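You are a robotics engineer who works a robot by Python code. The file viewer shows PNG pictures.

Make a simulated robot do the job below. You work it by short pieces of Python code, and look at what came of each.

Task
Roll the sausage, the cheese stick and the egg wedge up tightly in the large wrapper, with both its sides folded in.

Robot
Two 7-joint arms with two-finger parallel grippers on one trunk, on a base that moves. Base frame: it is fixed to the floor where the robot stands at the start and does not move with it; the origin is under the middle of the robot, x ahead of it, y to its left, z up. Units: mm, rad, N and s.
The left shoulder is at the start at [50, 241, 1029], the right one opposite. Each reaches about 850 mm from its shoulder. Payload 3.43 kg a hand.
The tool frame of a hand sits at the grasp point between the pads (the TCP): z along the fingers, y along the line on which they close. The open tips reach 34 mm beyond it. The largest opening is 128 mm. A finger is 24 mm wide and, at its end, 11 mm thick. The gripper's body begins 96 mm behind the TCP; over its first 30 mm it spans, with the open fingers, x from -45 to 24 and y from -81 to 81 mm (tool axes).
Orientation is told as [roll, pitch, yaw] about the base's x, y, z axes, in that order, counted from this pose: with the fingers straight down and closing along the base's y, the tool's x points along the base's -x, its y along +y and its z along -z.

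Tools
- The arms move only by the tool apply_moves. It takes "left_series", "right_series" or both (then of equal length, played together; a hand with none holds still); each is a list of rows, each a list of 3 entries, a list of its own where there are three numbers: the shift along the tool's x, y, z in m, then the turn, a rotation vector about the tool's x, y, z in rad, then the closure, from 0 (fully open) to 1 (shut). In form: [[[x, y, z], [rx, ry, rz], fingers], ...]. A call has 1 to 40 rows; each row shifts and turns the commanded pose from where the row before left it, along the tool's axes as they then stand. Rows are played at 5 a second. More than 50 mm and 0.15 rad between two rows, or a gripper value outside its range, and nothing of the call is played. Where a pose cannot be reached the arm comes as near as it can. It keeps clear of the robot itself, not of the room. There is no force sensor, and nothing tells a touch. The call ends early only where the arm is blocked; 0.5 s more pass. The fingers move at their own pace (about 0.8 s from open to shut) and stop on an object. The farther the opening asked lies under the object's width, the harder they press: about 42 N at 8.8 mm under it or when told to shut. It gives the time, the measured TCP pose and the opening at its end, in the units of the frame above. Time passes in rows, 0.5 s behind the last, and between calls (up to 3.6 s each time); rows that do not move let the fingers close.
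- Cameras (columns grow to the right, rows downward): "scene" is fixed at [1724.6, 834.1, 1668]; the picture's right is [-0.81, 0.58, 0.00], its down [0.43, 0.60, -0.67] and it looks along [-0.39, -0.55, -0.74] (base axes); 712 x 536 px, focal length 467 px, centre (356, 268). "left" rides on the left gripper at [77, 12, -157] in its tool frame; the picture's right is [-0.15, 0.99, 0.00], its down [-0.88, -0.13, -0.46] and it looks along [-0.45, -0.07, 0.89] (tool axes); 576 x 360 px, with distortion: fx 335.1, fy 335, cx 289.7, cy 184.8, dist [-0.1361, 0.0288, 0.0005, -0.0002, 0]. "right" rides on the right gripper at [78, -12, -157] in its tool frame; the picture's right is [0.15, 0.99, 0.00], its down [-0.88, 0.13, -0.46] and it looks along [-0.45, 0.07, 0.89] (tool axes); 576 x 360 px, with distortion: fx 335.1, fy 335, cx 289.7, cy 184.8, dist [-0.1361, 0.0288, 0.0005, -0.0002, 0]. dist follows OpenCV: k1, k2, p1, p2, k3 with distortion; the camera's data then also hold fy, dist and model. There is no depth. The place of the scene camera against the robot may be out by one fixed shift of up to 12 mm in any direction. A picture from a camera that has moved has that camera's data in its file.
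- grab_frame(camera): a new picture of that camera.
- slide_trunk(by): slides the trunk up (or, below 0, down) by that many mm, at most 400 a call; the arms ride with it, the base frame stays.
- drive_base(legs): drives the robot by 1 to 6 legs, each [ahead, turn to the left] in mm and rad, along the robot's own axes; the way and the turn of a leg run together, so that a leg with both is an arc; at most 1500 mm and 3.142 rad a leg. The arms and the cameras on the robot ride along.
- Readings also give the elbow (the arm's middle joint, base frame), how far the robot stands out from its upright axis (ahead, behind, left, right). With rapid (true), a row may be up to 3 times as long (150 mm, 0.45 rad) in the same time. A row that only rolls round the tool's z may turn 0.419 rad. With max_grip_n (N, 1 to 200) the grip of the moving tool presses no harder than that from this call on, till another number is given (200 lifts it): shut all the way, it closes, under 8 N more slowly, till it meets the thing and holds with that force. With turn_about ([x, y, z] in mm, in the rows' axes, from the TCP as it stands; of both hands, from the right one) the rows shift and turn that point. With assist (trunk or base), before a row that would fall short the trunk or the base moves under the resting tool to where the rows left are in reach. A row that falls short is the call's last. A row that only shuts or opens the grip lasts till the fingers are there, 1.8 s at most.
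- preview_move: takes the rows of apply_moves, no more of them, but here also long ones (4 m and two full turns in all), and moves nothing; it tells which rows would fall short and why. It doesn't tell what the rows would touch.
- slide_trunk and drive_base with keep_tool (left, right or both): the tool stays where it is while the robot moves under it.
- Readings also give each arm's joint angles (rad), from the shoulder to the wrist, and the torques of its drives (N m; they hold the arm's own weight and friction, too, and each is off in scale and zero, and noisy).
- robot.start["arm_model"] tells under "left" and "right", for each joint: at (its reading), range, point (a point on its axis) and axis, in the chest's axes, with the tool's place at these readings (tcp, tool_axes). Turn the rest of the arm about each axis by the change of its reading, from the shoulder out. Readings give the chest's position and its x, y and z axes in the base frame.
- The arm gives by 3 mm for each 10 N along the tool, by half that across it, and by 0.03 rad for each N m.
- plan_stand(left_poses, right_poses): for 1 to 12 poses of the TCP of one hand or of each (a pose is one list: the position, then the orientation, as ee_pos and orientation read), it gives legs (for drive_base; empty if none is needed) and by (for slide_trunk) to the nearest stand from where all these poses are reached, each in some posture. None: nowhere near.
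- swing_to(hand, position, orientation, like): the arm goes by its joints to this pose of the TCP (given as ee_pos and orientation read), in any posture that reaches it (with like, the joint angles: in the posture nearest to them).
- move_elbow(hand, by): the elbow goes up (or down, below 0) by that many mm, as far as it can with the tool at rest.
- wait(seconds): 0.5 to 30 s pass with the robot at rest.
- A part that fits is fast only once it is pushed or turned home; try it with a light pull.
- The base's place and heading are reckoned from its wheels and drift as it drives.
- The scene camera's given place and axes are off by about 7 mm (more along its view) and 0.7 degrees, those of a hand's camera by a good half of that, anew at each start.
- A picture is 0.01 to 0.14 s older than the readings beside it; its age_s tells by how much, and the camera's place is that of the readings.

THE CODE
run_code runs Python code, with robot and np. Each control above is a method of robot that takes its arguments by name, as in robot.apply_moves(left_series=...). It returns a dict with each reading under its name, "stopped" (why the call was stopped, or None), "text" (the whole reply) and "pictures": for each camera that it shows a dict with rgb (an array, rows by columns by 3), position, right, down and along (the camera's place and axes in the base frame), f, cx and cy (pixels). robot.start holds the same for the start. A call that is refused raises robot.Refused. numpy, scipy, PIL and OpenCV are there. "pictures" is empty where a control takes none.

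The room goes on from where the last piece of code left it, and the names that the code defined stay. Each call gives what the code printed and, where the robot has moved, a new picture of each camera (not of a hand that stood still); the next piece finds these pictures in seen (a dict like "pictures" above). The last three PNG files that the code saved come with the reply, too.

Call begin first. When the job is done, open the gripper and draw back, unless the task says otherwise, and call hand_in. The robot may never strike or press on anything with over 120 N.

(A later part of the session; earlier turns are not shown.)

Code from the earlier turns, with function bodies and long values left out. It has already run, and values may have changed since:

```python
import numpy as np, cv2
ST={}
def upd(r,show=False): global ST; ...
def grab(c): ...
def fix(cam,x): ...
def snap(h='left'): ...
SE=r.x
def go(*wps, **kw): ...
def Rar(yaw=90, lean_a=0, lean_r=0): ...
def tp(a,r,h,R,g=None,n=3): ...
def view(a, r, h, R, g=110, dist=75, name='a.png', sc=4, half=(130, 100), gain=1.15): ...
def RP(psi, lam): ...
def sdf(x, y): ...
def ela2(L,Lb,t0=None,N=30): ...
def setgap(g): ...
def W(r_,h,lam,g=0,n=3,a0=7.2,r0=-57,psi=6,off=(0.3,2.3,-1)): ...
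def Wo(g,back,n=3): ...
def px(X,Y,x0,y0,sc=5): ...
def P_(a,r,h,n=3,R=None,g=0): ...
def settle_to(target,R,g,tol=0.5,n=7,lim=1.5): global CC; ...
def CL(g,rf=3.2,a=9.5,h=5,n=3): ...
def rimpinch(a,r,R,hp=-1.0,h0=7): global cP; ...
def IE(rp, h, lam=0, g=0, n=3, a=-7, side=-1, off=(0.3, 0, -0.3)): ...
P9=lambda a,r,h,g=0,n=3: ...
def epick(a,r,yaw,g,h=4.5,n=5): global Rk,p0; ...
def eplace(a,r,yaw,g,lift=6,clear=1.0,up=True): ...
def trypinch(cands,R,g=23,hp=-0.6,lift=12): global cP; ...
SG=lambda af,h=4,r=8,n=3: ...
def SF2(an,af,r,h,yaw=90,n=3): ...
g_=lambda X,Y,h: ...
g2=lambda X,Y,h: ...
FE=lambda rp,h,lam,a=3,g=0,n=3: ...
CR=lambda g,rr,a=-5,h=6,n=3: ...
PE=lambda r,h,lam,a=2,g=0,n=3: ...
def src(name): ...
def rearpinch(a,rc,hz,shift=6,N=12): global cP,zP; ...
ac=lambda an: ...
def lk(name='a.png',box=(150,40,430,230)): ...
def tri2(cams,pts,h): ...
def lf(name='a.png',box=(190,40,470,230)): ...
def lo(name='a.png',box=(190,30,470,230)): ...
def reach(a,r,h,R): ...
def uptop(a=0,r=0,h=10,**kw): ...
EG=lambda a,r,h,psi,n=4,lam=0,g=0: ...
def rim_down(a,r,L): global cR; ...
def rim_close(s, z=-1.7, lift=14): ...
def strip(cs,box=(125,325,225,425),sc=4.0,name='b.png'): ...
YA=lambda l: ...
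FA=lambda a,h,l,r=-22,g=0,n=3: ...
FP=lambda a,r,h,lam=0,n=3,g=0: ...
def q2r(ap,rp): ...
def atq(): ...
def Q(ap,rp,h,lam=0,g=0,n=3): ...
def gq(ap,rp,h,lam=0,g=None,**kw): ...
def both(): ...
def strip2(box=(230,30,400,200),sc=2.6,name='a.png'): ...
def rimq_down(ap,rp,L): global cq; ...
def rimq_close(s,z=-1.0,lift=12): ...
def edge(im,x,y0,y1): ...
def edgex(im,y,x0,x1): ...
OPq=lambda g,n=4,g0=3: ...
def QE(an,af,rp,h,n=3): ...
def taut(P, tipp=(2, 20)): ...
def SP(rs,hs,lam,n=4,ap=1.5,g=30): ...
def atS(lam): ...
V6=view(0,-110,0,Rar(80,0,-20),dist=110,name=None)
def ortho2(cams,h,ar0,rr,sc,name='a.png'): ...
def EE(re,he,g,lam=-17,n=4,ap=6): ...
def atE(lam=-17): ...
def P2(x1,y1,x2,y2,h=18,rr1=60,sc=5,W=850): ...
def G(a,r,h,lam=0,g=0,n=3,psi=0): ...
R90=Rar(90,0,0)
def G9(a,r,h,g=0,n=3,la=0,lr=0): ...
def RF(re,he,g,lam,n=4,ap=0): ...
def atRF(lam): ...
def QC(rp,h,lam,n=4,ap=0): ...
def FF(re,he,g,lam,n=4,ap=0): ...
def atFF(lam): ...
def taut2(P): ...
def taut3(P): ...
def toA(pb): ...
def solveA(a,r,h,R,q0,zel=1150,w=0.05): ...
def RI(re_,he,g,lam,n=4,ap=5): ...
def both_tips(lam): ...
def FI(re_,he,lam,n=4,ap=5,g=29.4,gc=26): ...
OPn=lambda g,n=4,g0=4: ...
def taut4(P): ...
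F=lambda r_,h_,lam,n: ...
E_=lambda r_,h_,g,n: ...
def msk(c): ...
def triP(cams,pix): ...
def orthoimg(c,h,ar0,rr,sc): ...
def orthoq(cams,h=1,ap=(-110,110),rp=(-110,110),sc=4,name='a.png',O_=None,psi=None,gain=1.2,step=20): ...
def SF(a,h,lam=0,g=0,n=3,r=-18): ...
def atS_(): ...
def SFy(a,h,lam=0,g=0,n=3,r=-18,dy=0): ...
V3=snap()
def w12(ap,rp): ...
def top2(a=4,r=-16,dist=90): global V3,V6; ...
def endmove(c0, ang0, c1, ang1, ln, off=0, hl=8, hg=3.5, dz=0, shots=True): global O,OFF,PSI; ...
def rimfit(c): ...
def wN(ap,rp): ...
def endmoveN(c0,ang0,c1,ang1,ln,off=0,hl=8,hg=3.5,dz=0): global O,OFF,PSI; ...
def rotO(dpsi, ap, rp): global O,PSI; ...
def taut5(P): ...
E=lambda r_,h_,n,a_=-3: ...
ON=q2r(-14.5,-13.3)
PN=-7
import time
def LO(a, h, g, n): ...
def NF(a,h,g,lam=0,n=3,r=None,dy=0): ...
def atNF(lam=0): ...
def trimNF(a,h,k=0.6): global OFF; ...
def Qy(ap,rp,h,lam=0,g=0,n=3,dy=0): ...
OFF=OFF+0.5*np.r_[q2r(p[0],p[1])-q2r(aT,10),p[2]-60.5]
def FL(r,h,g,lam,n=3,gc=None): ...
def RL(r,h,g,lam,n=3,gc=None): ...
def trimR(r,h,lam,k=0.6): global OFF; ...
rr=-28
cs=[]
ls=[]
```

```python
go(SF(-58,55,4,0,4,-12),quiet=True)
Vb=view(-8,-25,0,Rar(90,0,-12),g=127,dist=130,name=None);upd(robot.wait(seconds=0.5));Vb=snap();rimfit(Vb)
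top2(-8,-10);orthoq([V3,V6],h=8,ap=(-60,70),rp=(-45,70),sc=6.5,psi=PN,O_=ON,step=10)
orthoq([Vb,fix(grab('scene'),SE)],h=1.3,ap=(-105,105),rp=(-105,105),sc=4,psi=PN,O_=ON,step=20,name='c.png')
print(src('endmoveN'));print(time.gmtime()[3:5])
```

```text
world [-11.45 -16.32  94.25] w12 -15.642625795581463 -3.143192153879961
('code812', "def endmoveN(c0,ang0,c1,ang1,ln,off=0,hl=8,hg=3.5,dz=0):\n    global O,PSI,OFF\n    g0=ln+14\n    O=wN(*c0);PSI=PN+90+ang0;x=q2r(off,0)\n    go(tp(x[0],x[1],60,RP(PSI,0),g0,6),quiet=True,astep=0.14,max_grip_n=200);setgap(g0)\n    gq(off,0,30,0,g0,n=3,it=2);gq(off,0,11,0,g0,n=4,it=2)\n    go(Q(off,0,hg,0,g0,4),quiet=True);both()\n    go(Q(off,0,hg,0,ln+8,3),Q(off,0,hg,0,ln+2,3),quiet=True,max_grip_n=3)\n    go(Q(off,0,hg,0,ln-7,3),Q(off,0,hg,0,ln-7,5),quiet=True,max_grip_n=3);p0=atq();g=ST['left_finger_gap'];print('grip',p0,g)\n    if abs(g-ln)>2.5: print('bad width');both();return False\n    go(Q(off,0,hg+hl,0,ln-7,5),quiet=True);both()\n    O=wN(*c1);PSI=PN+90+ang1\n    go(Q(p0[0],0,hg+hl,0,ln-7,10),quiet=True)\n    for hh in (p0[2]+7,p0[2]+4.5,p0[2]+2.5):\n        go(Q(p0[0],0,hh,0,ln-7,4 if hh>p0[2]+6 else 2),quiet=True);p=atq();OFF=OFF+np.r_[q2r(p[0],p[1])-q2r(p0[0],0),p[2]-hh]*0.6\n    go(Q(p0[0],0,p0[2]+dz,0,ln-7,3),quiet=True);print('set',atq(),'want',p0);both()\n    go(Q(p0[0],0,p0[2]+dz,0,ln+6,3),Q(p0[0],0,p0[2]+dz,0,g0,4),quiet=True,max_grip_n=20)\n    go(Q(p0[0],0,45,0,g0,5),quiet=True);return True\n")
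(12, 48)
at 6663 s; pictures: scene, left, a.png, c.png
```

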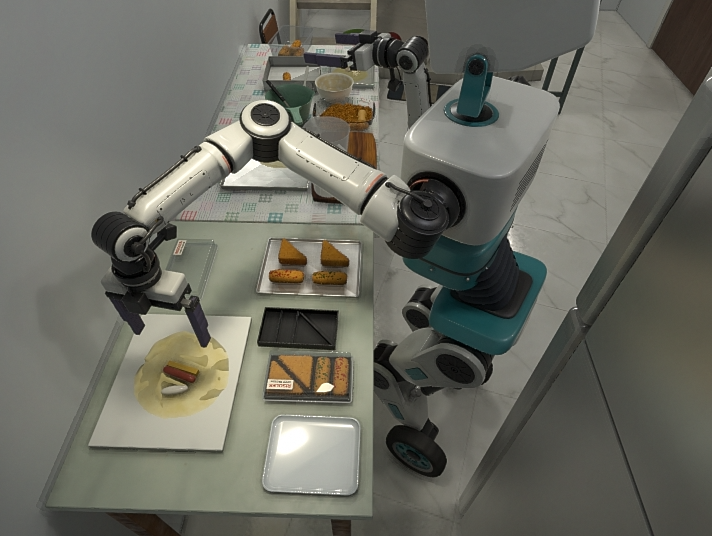

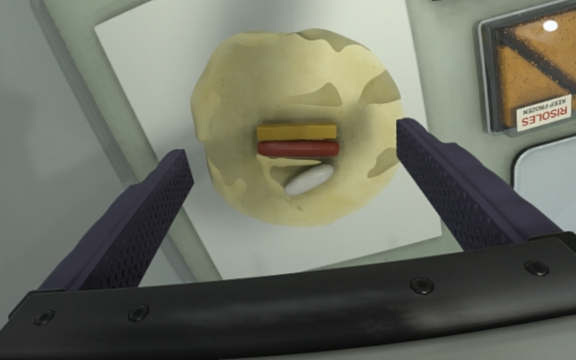

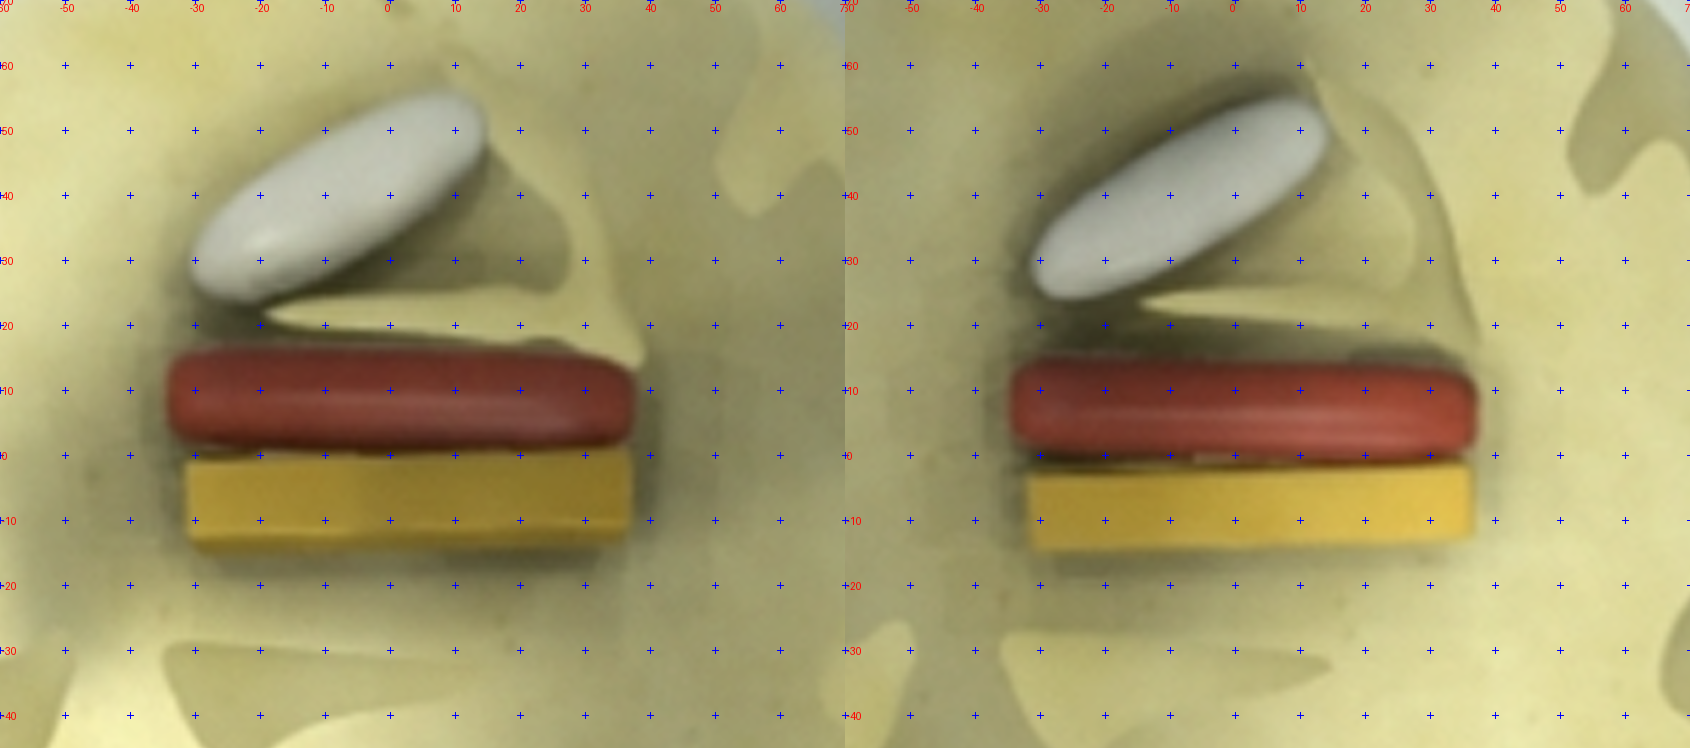

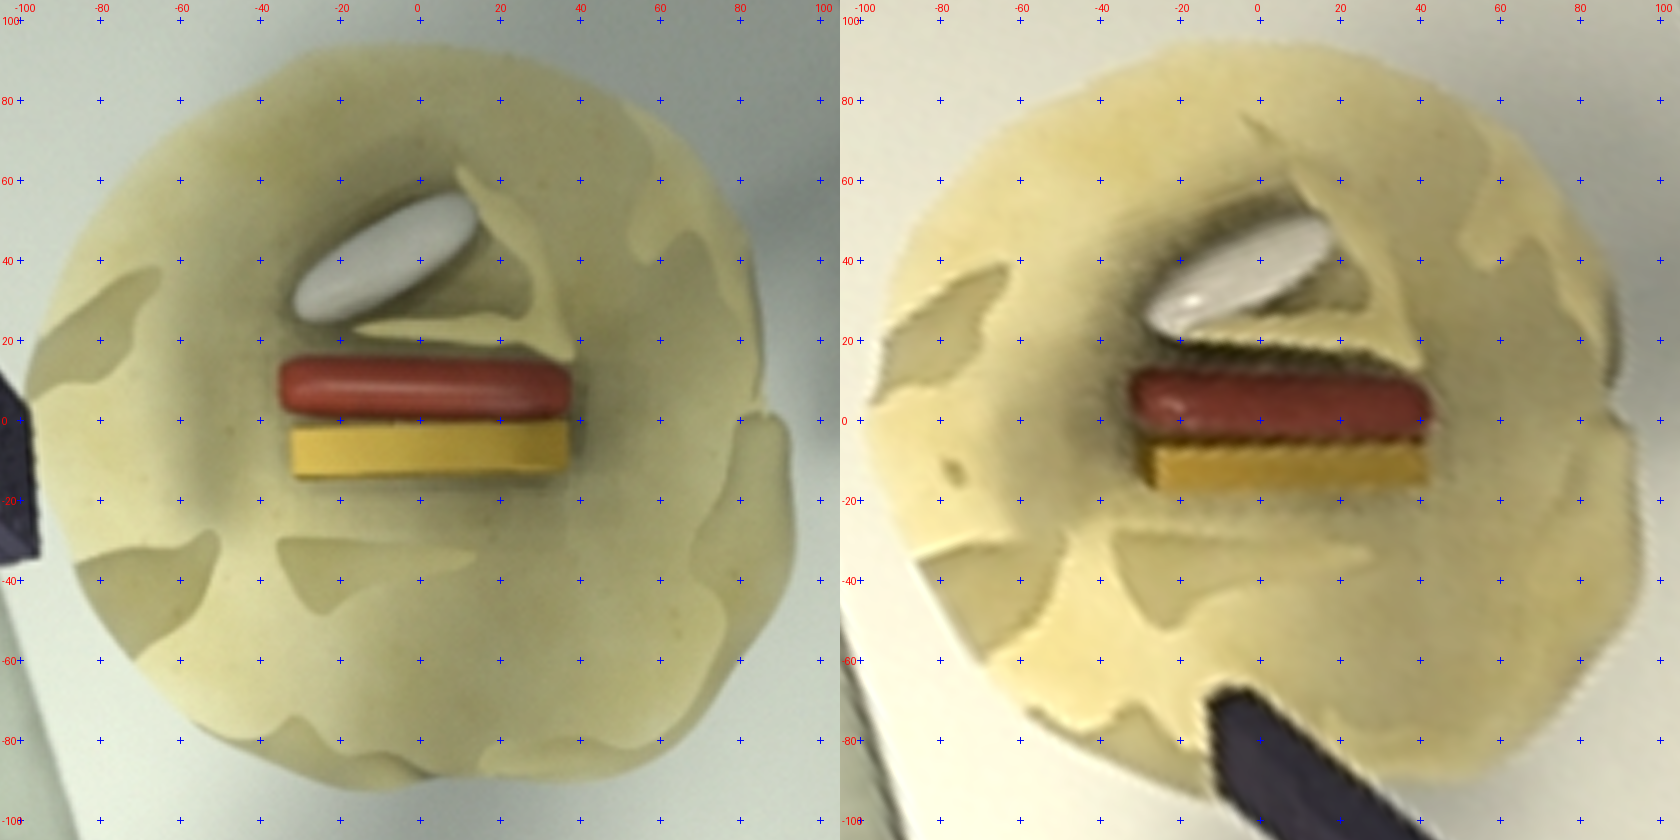

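```python
OM=wN(-4.5,0.7);PM=0
O=wN(2,0.8);PSI=PN+0.5
x=q2r(0,0)
go(tp(x[0],x[1],85,R90,36,4),quiet=True,max_grip_n=200,astep=0.14)
go(tp(x[0],x[1],55,RP(PSI,0),35,7),quiet=True,astep=0.14);setgap(35);print(ST['left_elbow'])
gq(3,-1.5,30,0,35,n=3,it=2);gq(3,-1.5,18,0,35,n=3,it=2)
cs=[];ls=[]
go(Q(3,-1.5,10,0,35,3),quiet=True);p=atq();print(p);OFF=OFF+0.5*np.r_[q2r(p[0],p[1])-q2r(3,-1.5),p[2]-10]
go(Q(3,-1,4.5,0,35,2),quiet=True);both_tips(0);both()
go(Q(3,-0.5,4.5,0,30,3),Q(3,0,4.5,0,27,2),quiet=True,max_grip_n=3)
go(Q(3,0,4.5,0,20,3),Q(3,0,4.5,0,20,3),quiet=True,max_grip_n=3);pE=atq();g=ST['left_finger_gap'];print(pE,g);both()
if 24<g<28.5:
    go(Q(3,0,11,0,20,3),quiet=True)
    O=OM.copy();PSI=PM
    go(Q(pE[0],-10,11,0,20,6),quiet=True);p=atq();OFF=OFF+0.6*np.r_[q2r(p[0],p[1])-q2r(pE[0],-10),p[2]-11]
    go(Q(pE[0],-10,7.5,0,20,2),quiet=True);p=atq();OFF=OFF+0.6*np.r_[q2r(p[0],p[1])-q2r(pE[0],-10),p[2]-7.5]
    go(Q(pE[0],-10,pE[2]+0.3,0,20,3),quiet=True);print(atq(),ST['left_finger_gap']);both()
    go(Q(pE[0],-10,pE[2]+0.4,0,30,3),Q(pE[0],-10,pE[2]+0.4,0,33,3),quiet=True,max_grip_n=20)
    go(Q(pE[0],-10,45,0,33,5),quiet=True);both()
    ON=OM.copy();PN=PM
    go(tp(*wN(0,0),70,RP(PN+90,0),60,6),quiet=True,astep=0.14)
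    top2(-12,-15);orthoq([V3,V6],h=8,ap=(-60,70),rp=(-45,70),sc=6.5,psi=PN,O_=ON,step=10)
strip(ls,box=(220,70,370,220),sc=3,name='b.png')
```

```text
gap set 35.5
[1451.3, 164.3, 1207.1]
at [ -4.5 -17.5  30.5] off [1.2 0.2 0.2] gap 35.5
 q [ 4.1 -0.4 30.5]
at [ -4.3 -18.2  18.1] off [ 1.  -1.5 -0.9] gap 35.5
 q [ 4.4 -1.1 18.1]
[ 1.5  0.  10. ]
a 2.6 front [-19.2   4.9] rear [16.4  4.9] gap 35.5 elbow z 1181.2
[ 2.6 -1.   5. ] 27.0
[ 2.3 -9.   4.3] 26.9
at 6703 s; pictures: scene, left, a.png, b.png
```

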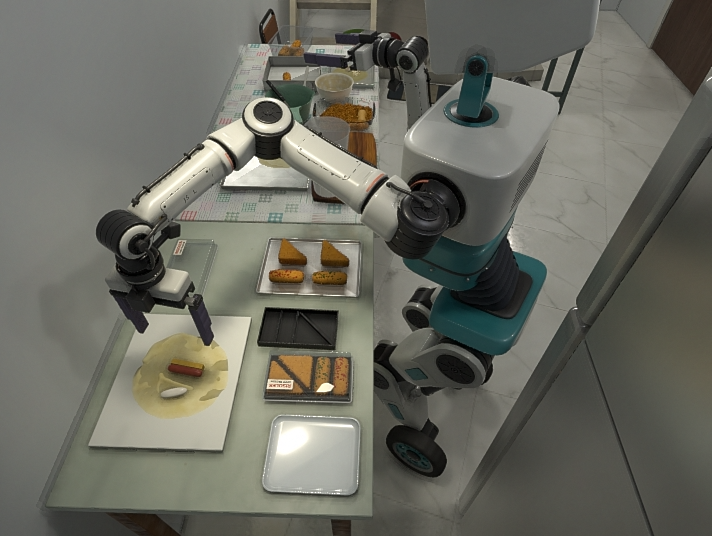

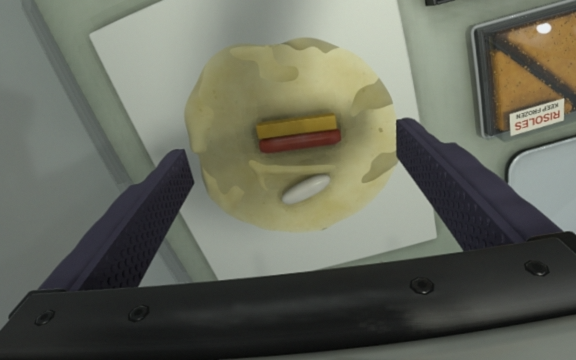

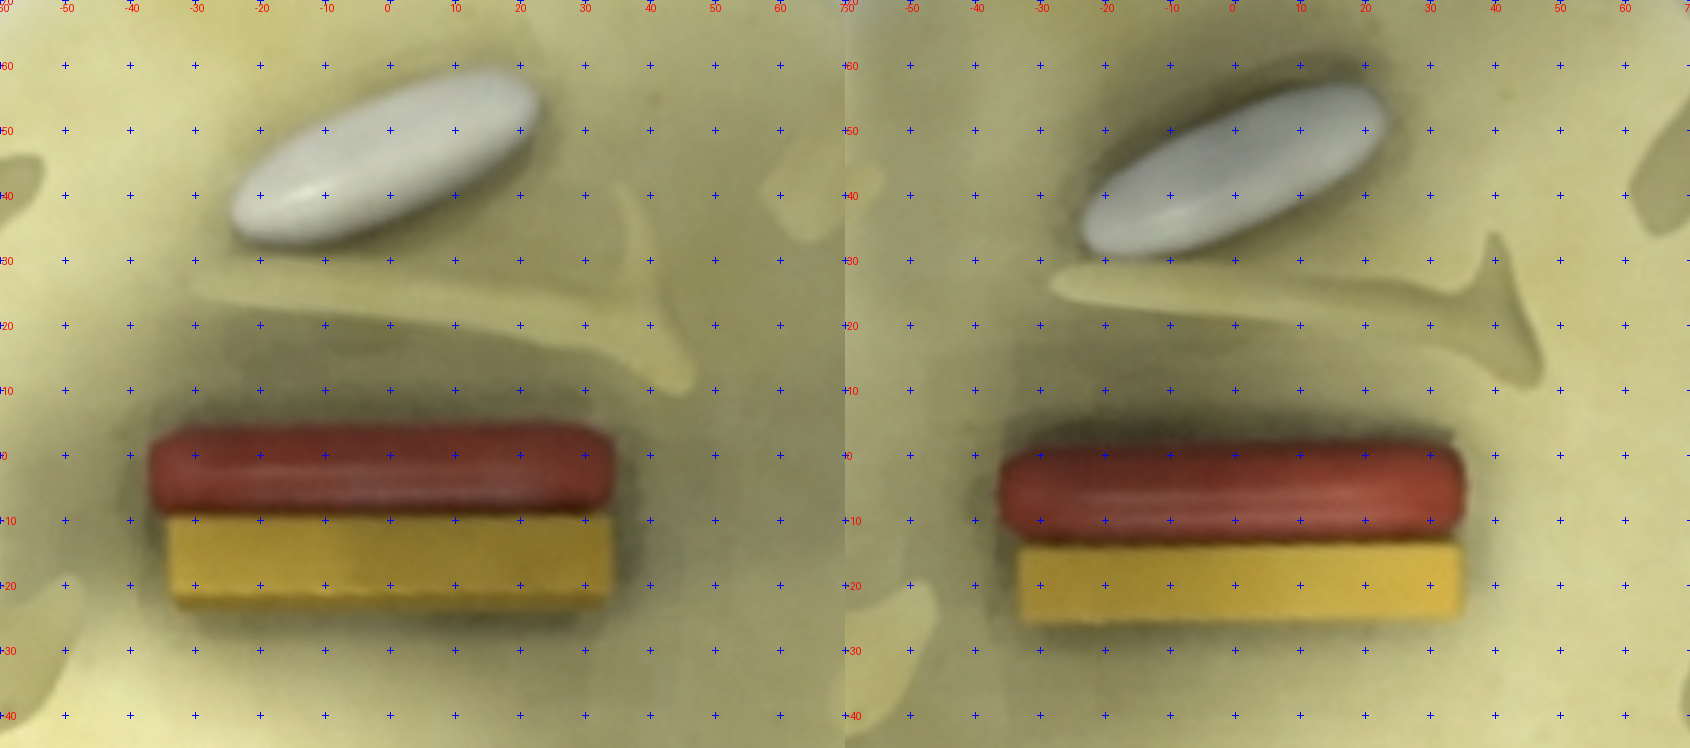

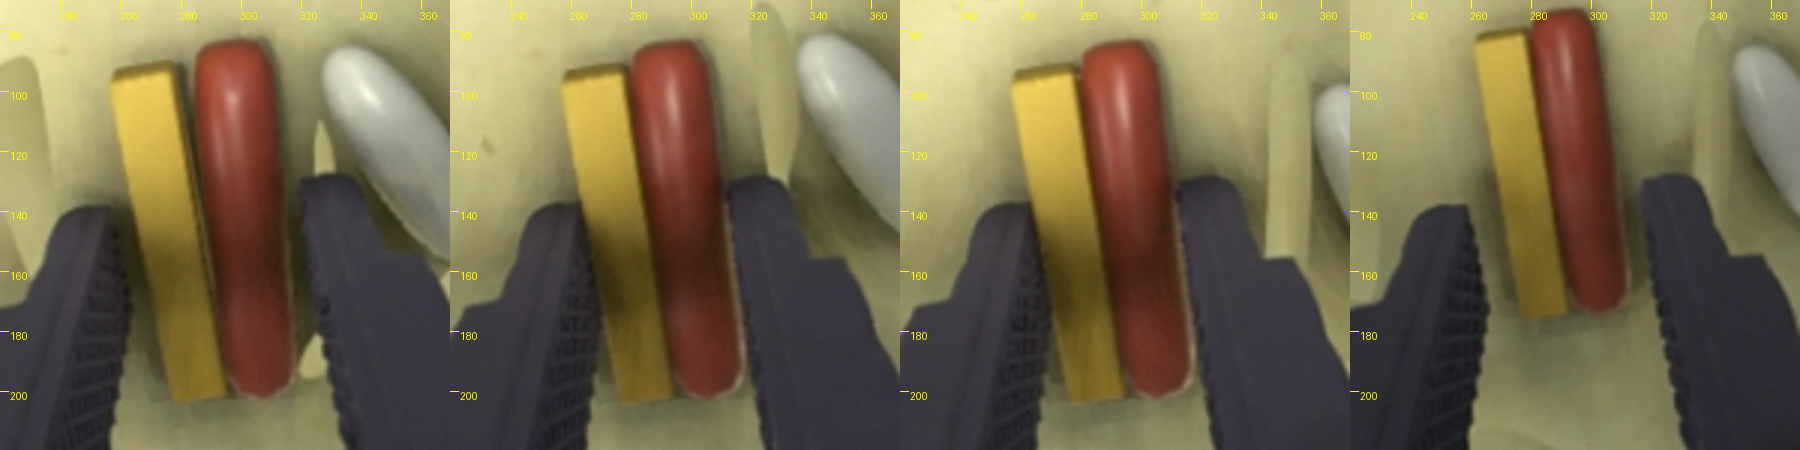

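```python
ln=51;g0=65;off=-5;hg=4.2
O=wN(-0.5,44.7);PSI=PN+90+21;x=q2r(off,0)
go(tp(x[0],x[1],60,RP(PSI,0),g0,6),quiet=True,astep=0.14,max_grip_n=200);setgap(g0)
gq(off,0,30,0,g0,n=3,it=2);gq(off,0,13,0,g0,n=4,it=2)
cs=[];ls=[]
go(Q(off,0,hg+0.3,0,g0,4),quiet=True);both()
go(Q(off,0,hg,0,ln+7,3),Q(off,0,hg,0,ln+2,3),quiet=True,max_grip_n=3)
go(Q(off,0,hg,0,ln-7,3),Q(off,0,hg,0,ln-7,5),quiet=True,max_grip_n=3);p0=atq();g=ST['left_finger_gap'];print('grip',p0,g);both()
if abs(g-ln)<2.5:
    go(Q(off,0,hg+22,0,ln-7,5),quiet=True);both()
    O=wN(-0.3,-16.3);PSI=PN+90
    go(Q(p0[0],0,hg+22,0,ln-7,12),quiet=True)
    for hh in (p0[2]+19,p0[2]+16,p0[2]+14):
        go(Q(p0[0],0,hh,0,ln-7,3),quiet=True);p=atq();OFF=OFF+np.r_[q2r(p[0],p[1])-q2r(p0[0],0),p[2]-hh]*0.5;print(p)
    both()
strip(ls,box=(210,80,370,220),sc=2.8,name='a.png');strip(cs[-1:],box=(150,340,220,400),name='b.png',sc=10)
orthoq(ls[-1:],h=16,ap=(-50,50),rp=(-40,20),sc=9,psi=PN,O_=ON,step=10,name='c.png')
```

```text
gap set 65.2
at [-14.1  23.5  30.3] off [-0.1 -1.1 -0.4] gap 65.2
 q [-5.4  0.5 30.3]
at [-13.4  24.2  12.5] off [-0.2  0.1 -1.8] gap 65.2
 q [-5.  -0.4 12.5]
grip [-6.   0.1  3.7] 51.0
[-6.2 -0.  23.4]
[-6.5 -0.6 18.2]
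[-6.7 -0.5 18.8]
at 6719 s; pictures: scene, left, a.png, b.png, c.png
```

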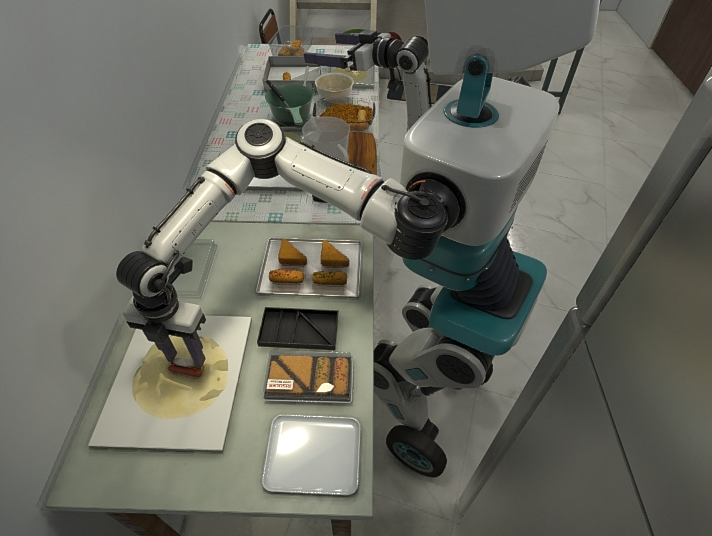

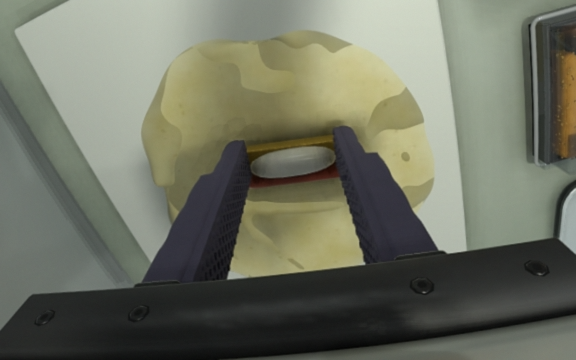

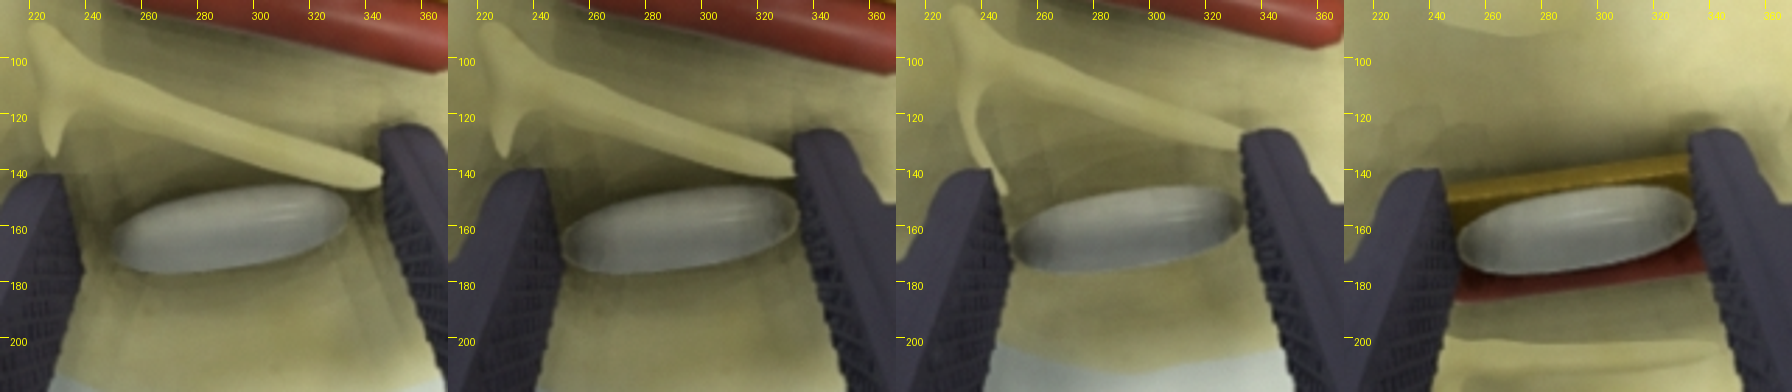

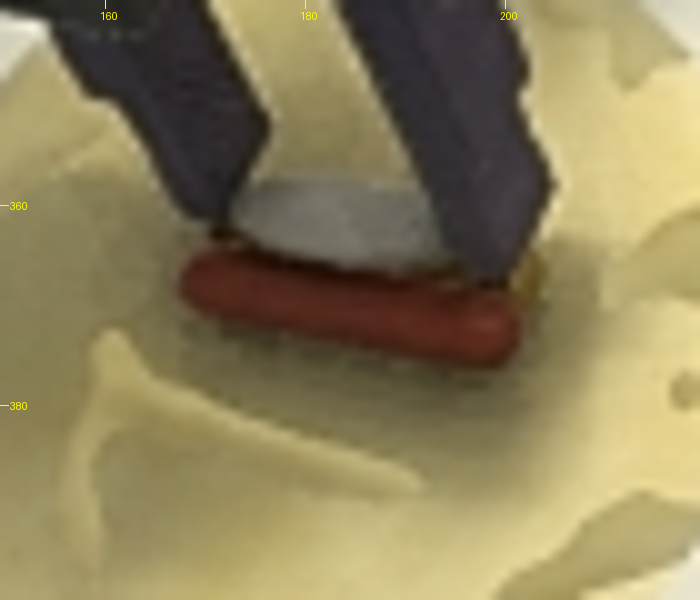

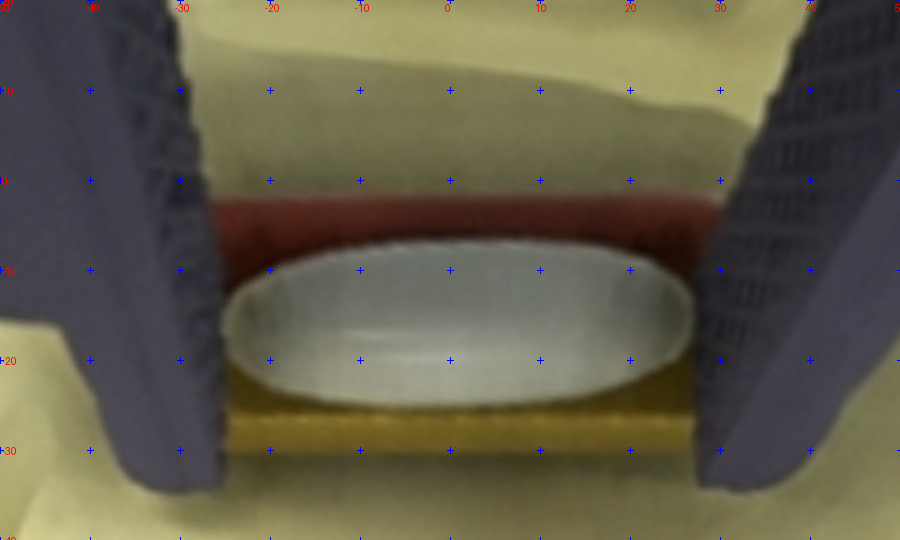

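```python
cs=[];ls=[]
go(Q(p0[0]+1.6,0,16.6,0,44,3),quiet=True);print(atq());both()
go(Q(p0[0]+1.6,0,16.6,0,56,4),Q(p0[0]+1.6,0,16.8,0,64,3),quiet=True,max_grip_n=20);both()
go(Q(p0[0]+1.6,0,50,0,66,5),quiet=True);both()
O=ON.copy();PSI=PN+90;rr=24
go(SF(-20,45,0,10,6,rr),quiet=True,max_grip_n=200);setgap(0)
gq(rr,20,30,0,0,n=3,it=1);gq(rr,20,16,0,0,n=3,it=2)
for aa,r_ in ((-20,25),(2,24),(24,22),(44,20)):
    go(SF(aa,14,0,0,2,r_),SF(aa,5,0,0,2,r_),SF(aa,-1.2,0,0,3,r_),SF(aa,-1.2,0,0,3,r_),quiet=True);print(np.round(atS_(),1))
    go(SF(aa,14,0,0,2,r_),quiet=True)
go(SF(44,45,0,0,3,22),quiet=True)
strip(ls,box=(210,80,370,220),sc=3.5,name='b.png')
Vb=view(-12,-25,0,Rar(90,0,-12),g=127,dist=130,name=None);upd(robot.wait(seconds=0.5));Vb=snap()
top2(-12,-20);orthoq([V3,V6],h=16,ap=(-60,60),rp=(-45,45),sc=7,psi=PN,O_=ON,step=10)
orthoq([Vb,fix(grab('scene'),SE)],h=1.3,ap=(-105,105),rp=(-105,105),sc=4,psi=PN,O_=ON,step=20,name='c.png')
```

```text
[-5.1  0.3 16.6]
gap set 0.0
at [-35.8   8.   30.3] off [-0.4 -0.6 -1.3] gap 0.0
 q [24.  20.8 30.3]
at [-33.6   8.6  17.1] off [ 0.1  0.4 -0.8] gap 0.0
 q [24.6 18.6 17.1]
[-20.4  24.5   0.1   0. ]
[ 1.9 23.7  0.2  0. ]
[24.  21.3  0.3  0. ]
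[44.4 19.6  1.   0. ]
at 6748 s; pictures: scene, left, b.png, a.png, c.png
```

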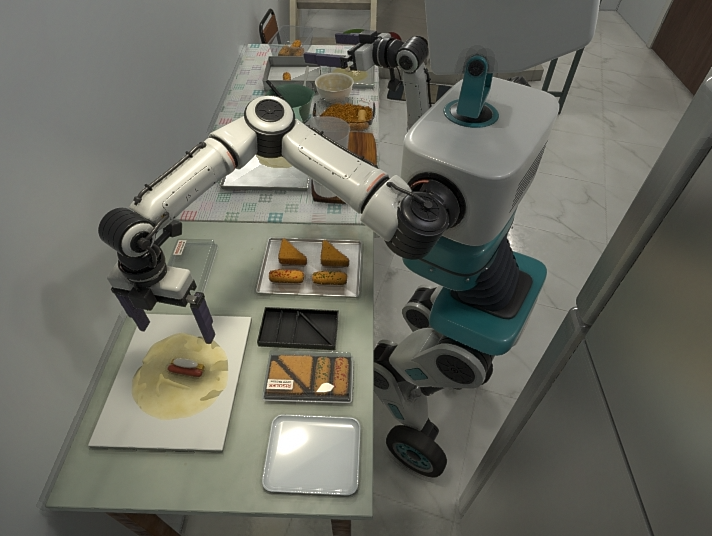

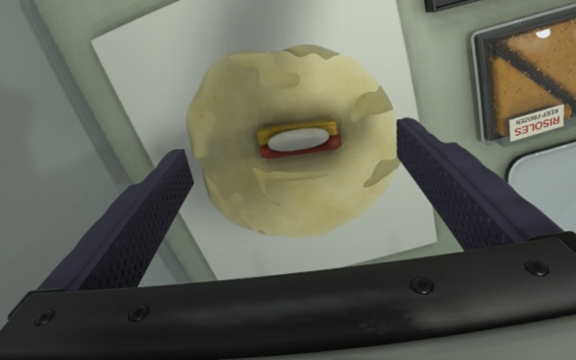

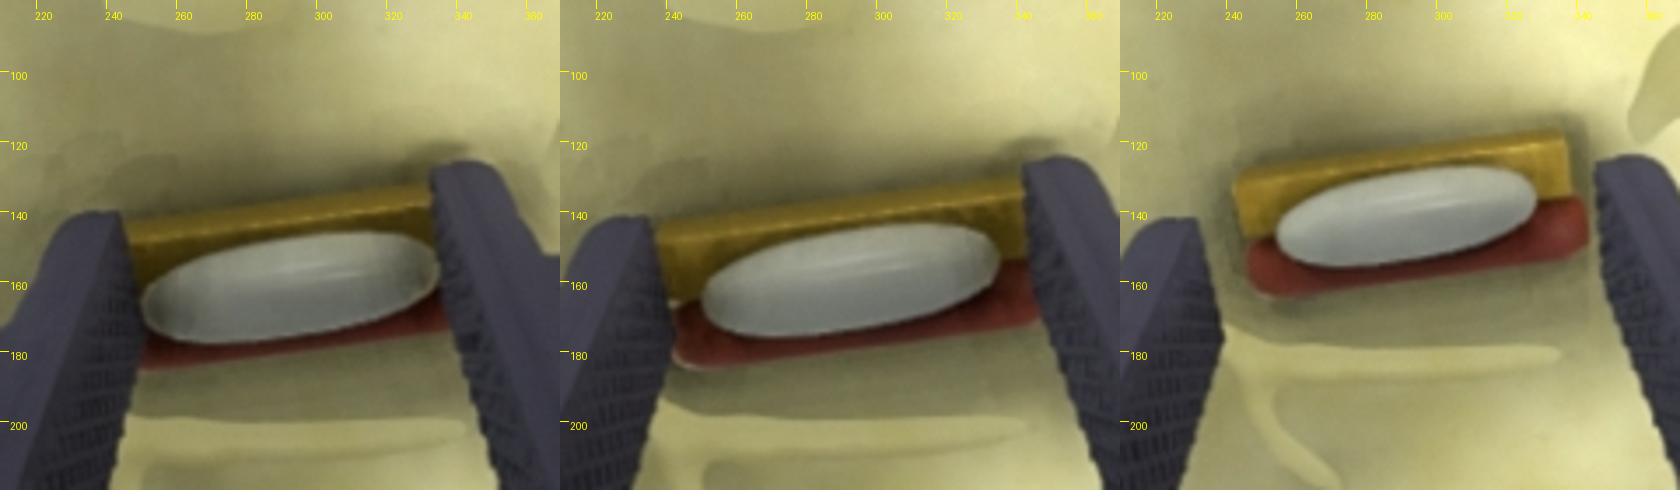

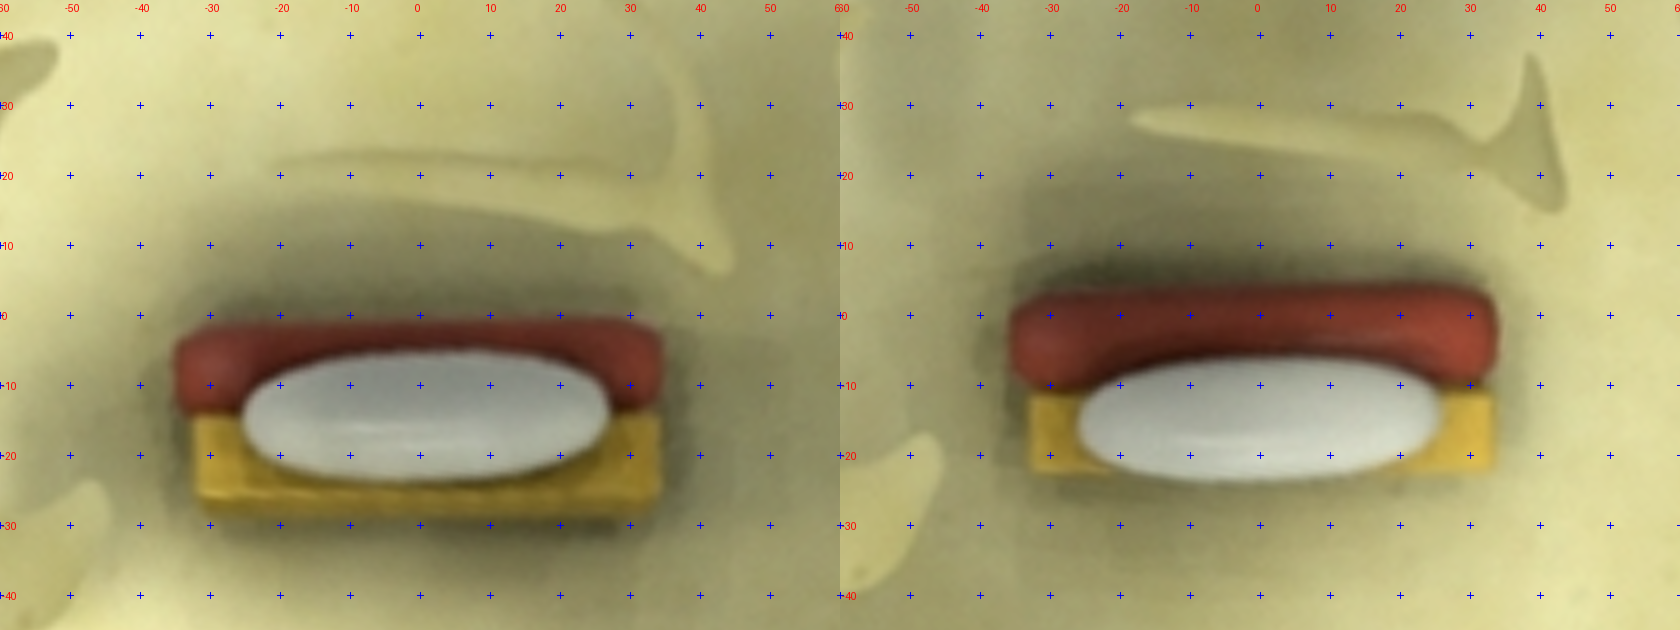

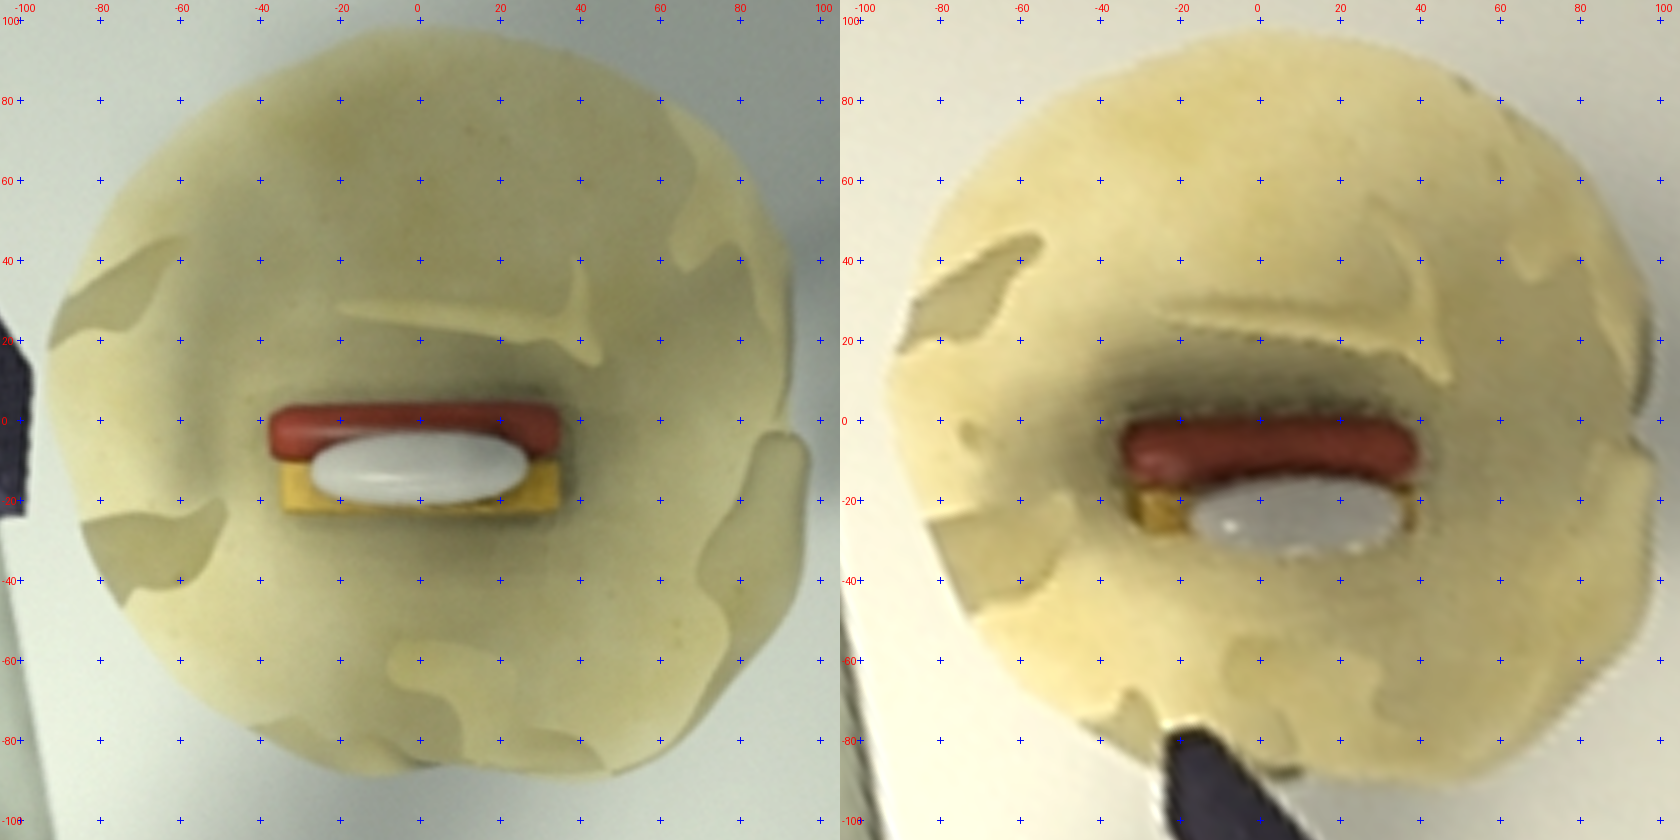

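```python
O=ON.copy();PSI=PN+90;rr=-15
go(SF(86,50,0,10,6,-17),quiet=True,max_grip_n=200,astep=0.14);setgap(0)
gq(-17,-86,18,0,0,n=3,it=2)
for aa,r_ in ((85,-16),(88,-16),(82,-40)):
    go(SF(aa,14,0,0,2,r_),SF(aa,5,0,0,2,r_),SF(aa,-1.2,0,0,3,r_),SF(aa,-1.2,0,0,4,r_),quiet=True);print(np.round(atS_(),1))
    go(SF(aa,14,0,0,2,r_),quiet=True)
go(SF(88,35,0,0,3,-30),quiet=True)
rimq_down(rr,-97,3)
cs=[];ls=[];both()
strip(ls,box=(200,60,400,230),sc=4,name='a.png')
orthoq([ls[0],cs[0]],h=1.3,ap=(20,120),rp=(-70,50),sc=6,psi=PN,O_=ON,step=10,name='b.png')
```

```text
gap set 0.1
at [ 70.8 -33.6  17.1] off [-1.1 -0.5 -3. ] gap 0.1
 q [-17.6 -85.8  17.1]
[ 85.6 -15.9   2.    0.1]
[ 88.8 -15.7   1.1   0.1]
[ 83.3 -39.2   1.    0.1]
gap set 23.1
at [ 82.8 -29.2  19. ] off [-0.3  1.3 -2. ] gap 23.1
 q [-13.2 -97.8  19. ]
at [ 81.8 -31.3   7. ] off [-1.4  0.6 -2.2] gap 23.1
 q [-15.3 -96.8   7. ]
at 6768 s; pictures: scene, left, a.png, b.png
```

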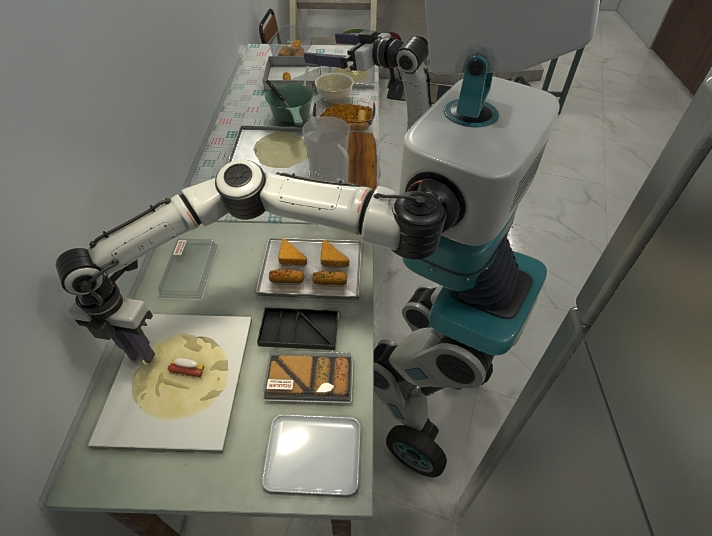

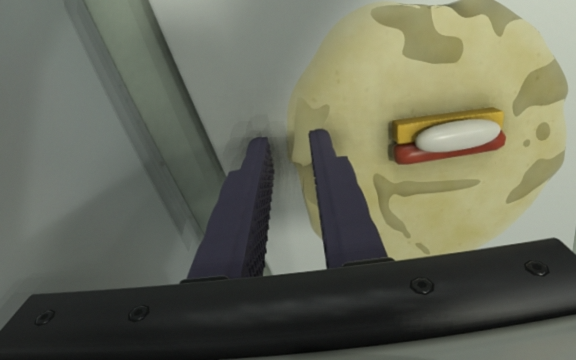

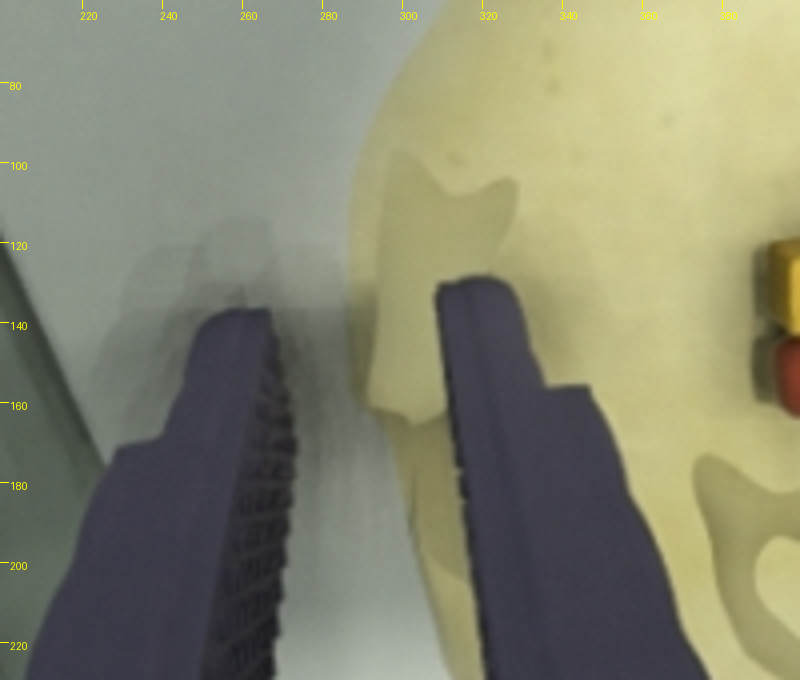

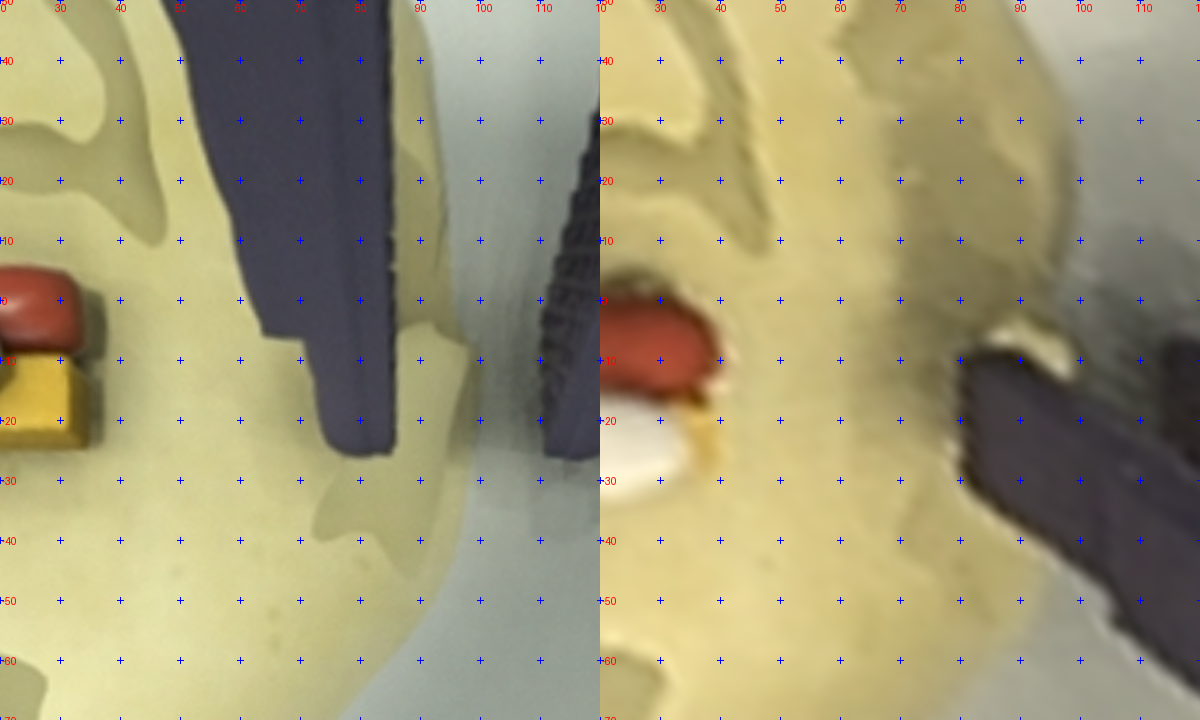

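```python
rr=-17
gq(rr,-102,7,3,23,n=3,it=2);cq=(rr,-102)
cs=[];ls=[];both()
rimq_close(1,z=-2);both()
strip(ls,box=(200,60,420,230),sc=4,name='a.png');strip(cs,box=(105,320,205,415),name='b.png',sc=7)
```

```text
at [ 87.5 -32.8   6.5] off [-0.9  0.7 -2.7] gap 23.1
 q [ -16.8 -102.5    6.5]
down [ -17.  -101.8    0.3]
shut [-17.5 -95.4   0.5] 0.2
up [-18.4 -91.8  13.4] 0.2
at 6779 s; pictures: scene, left, a.png, b.png
```

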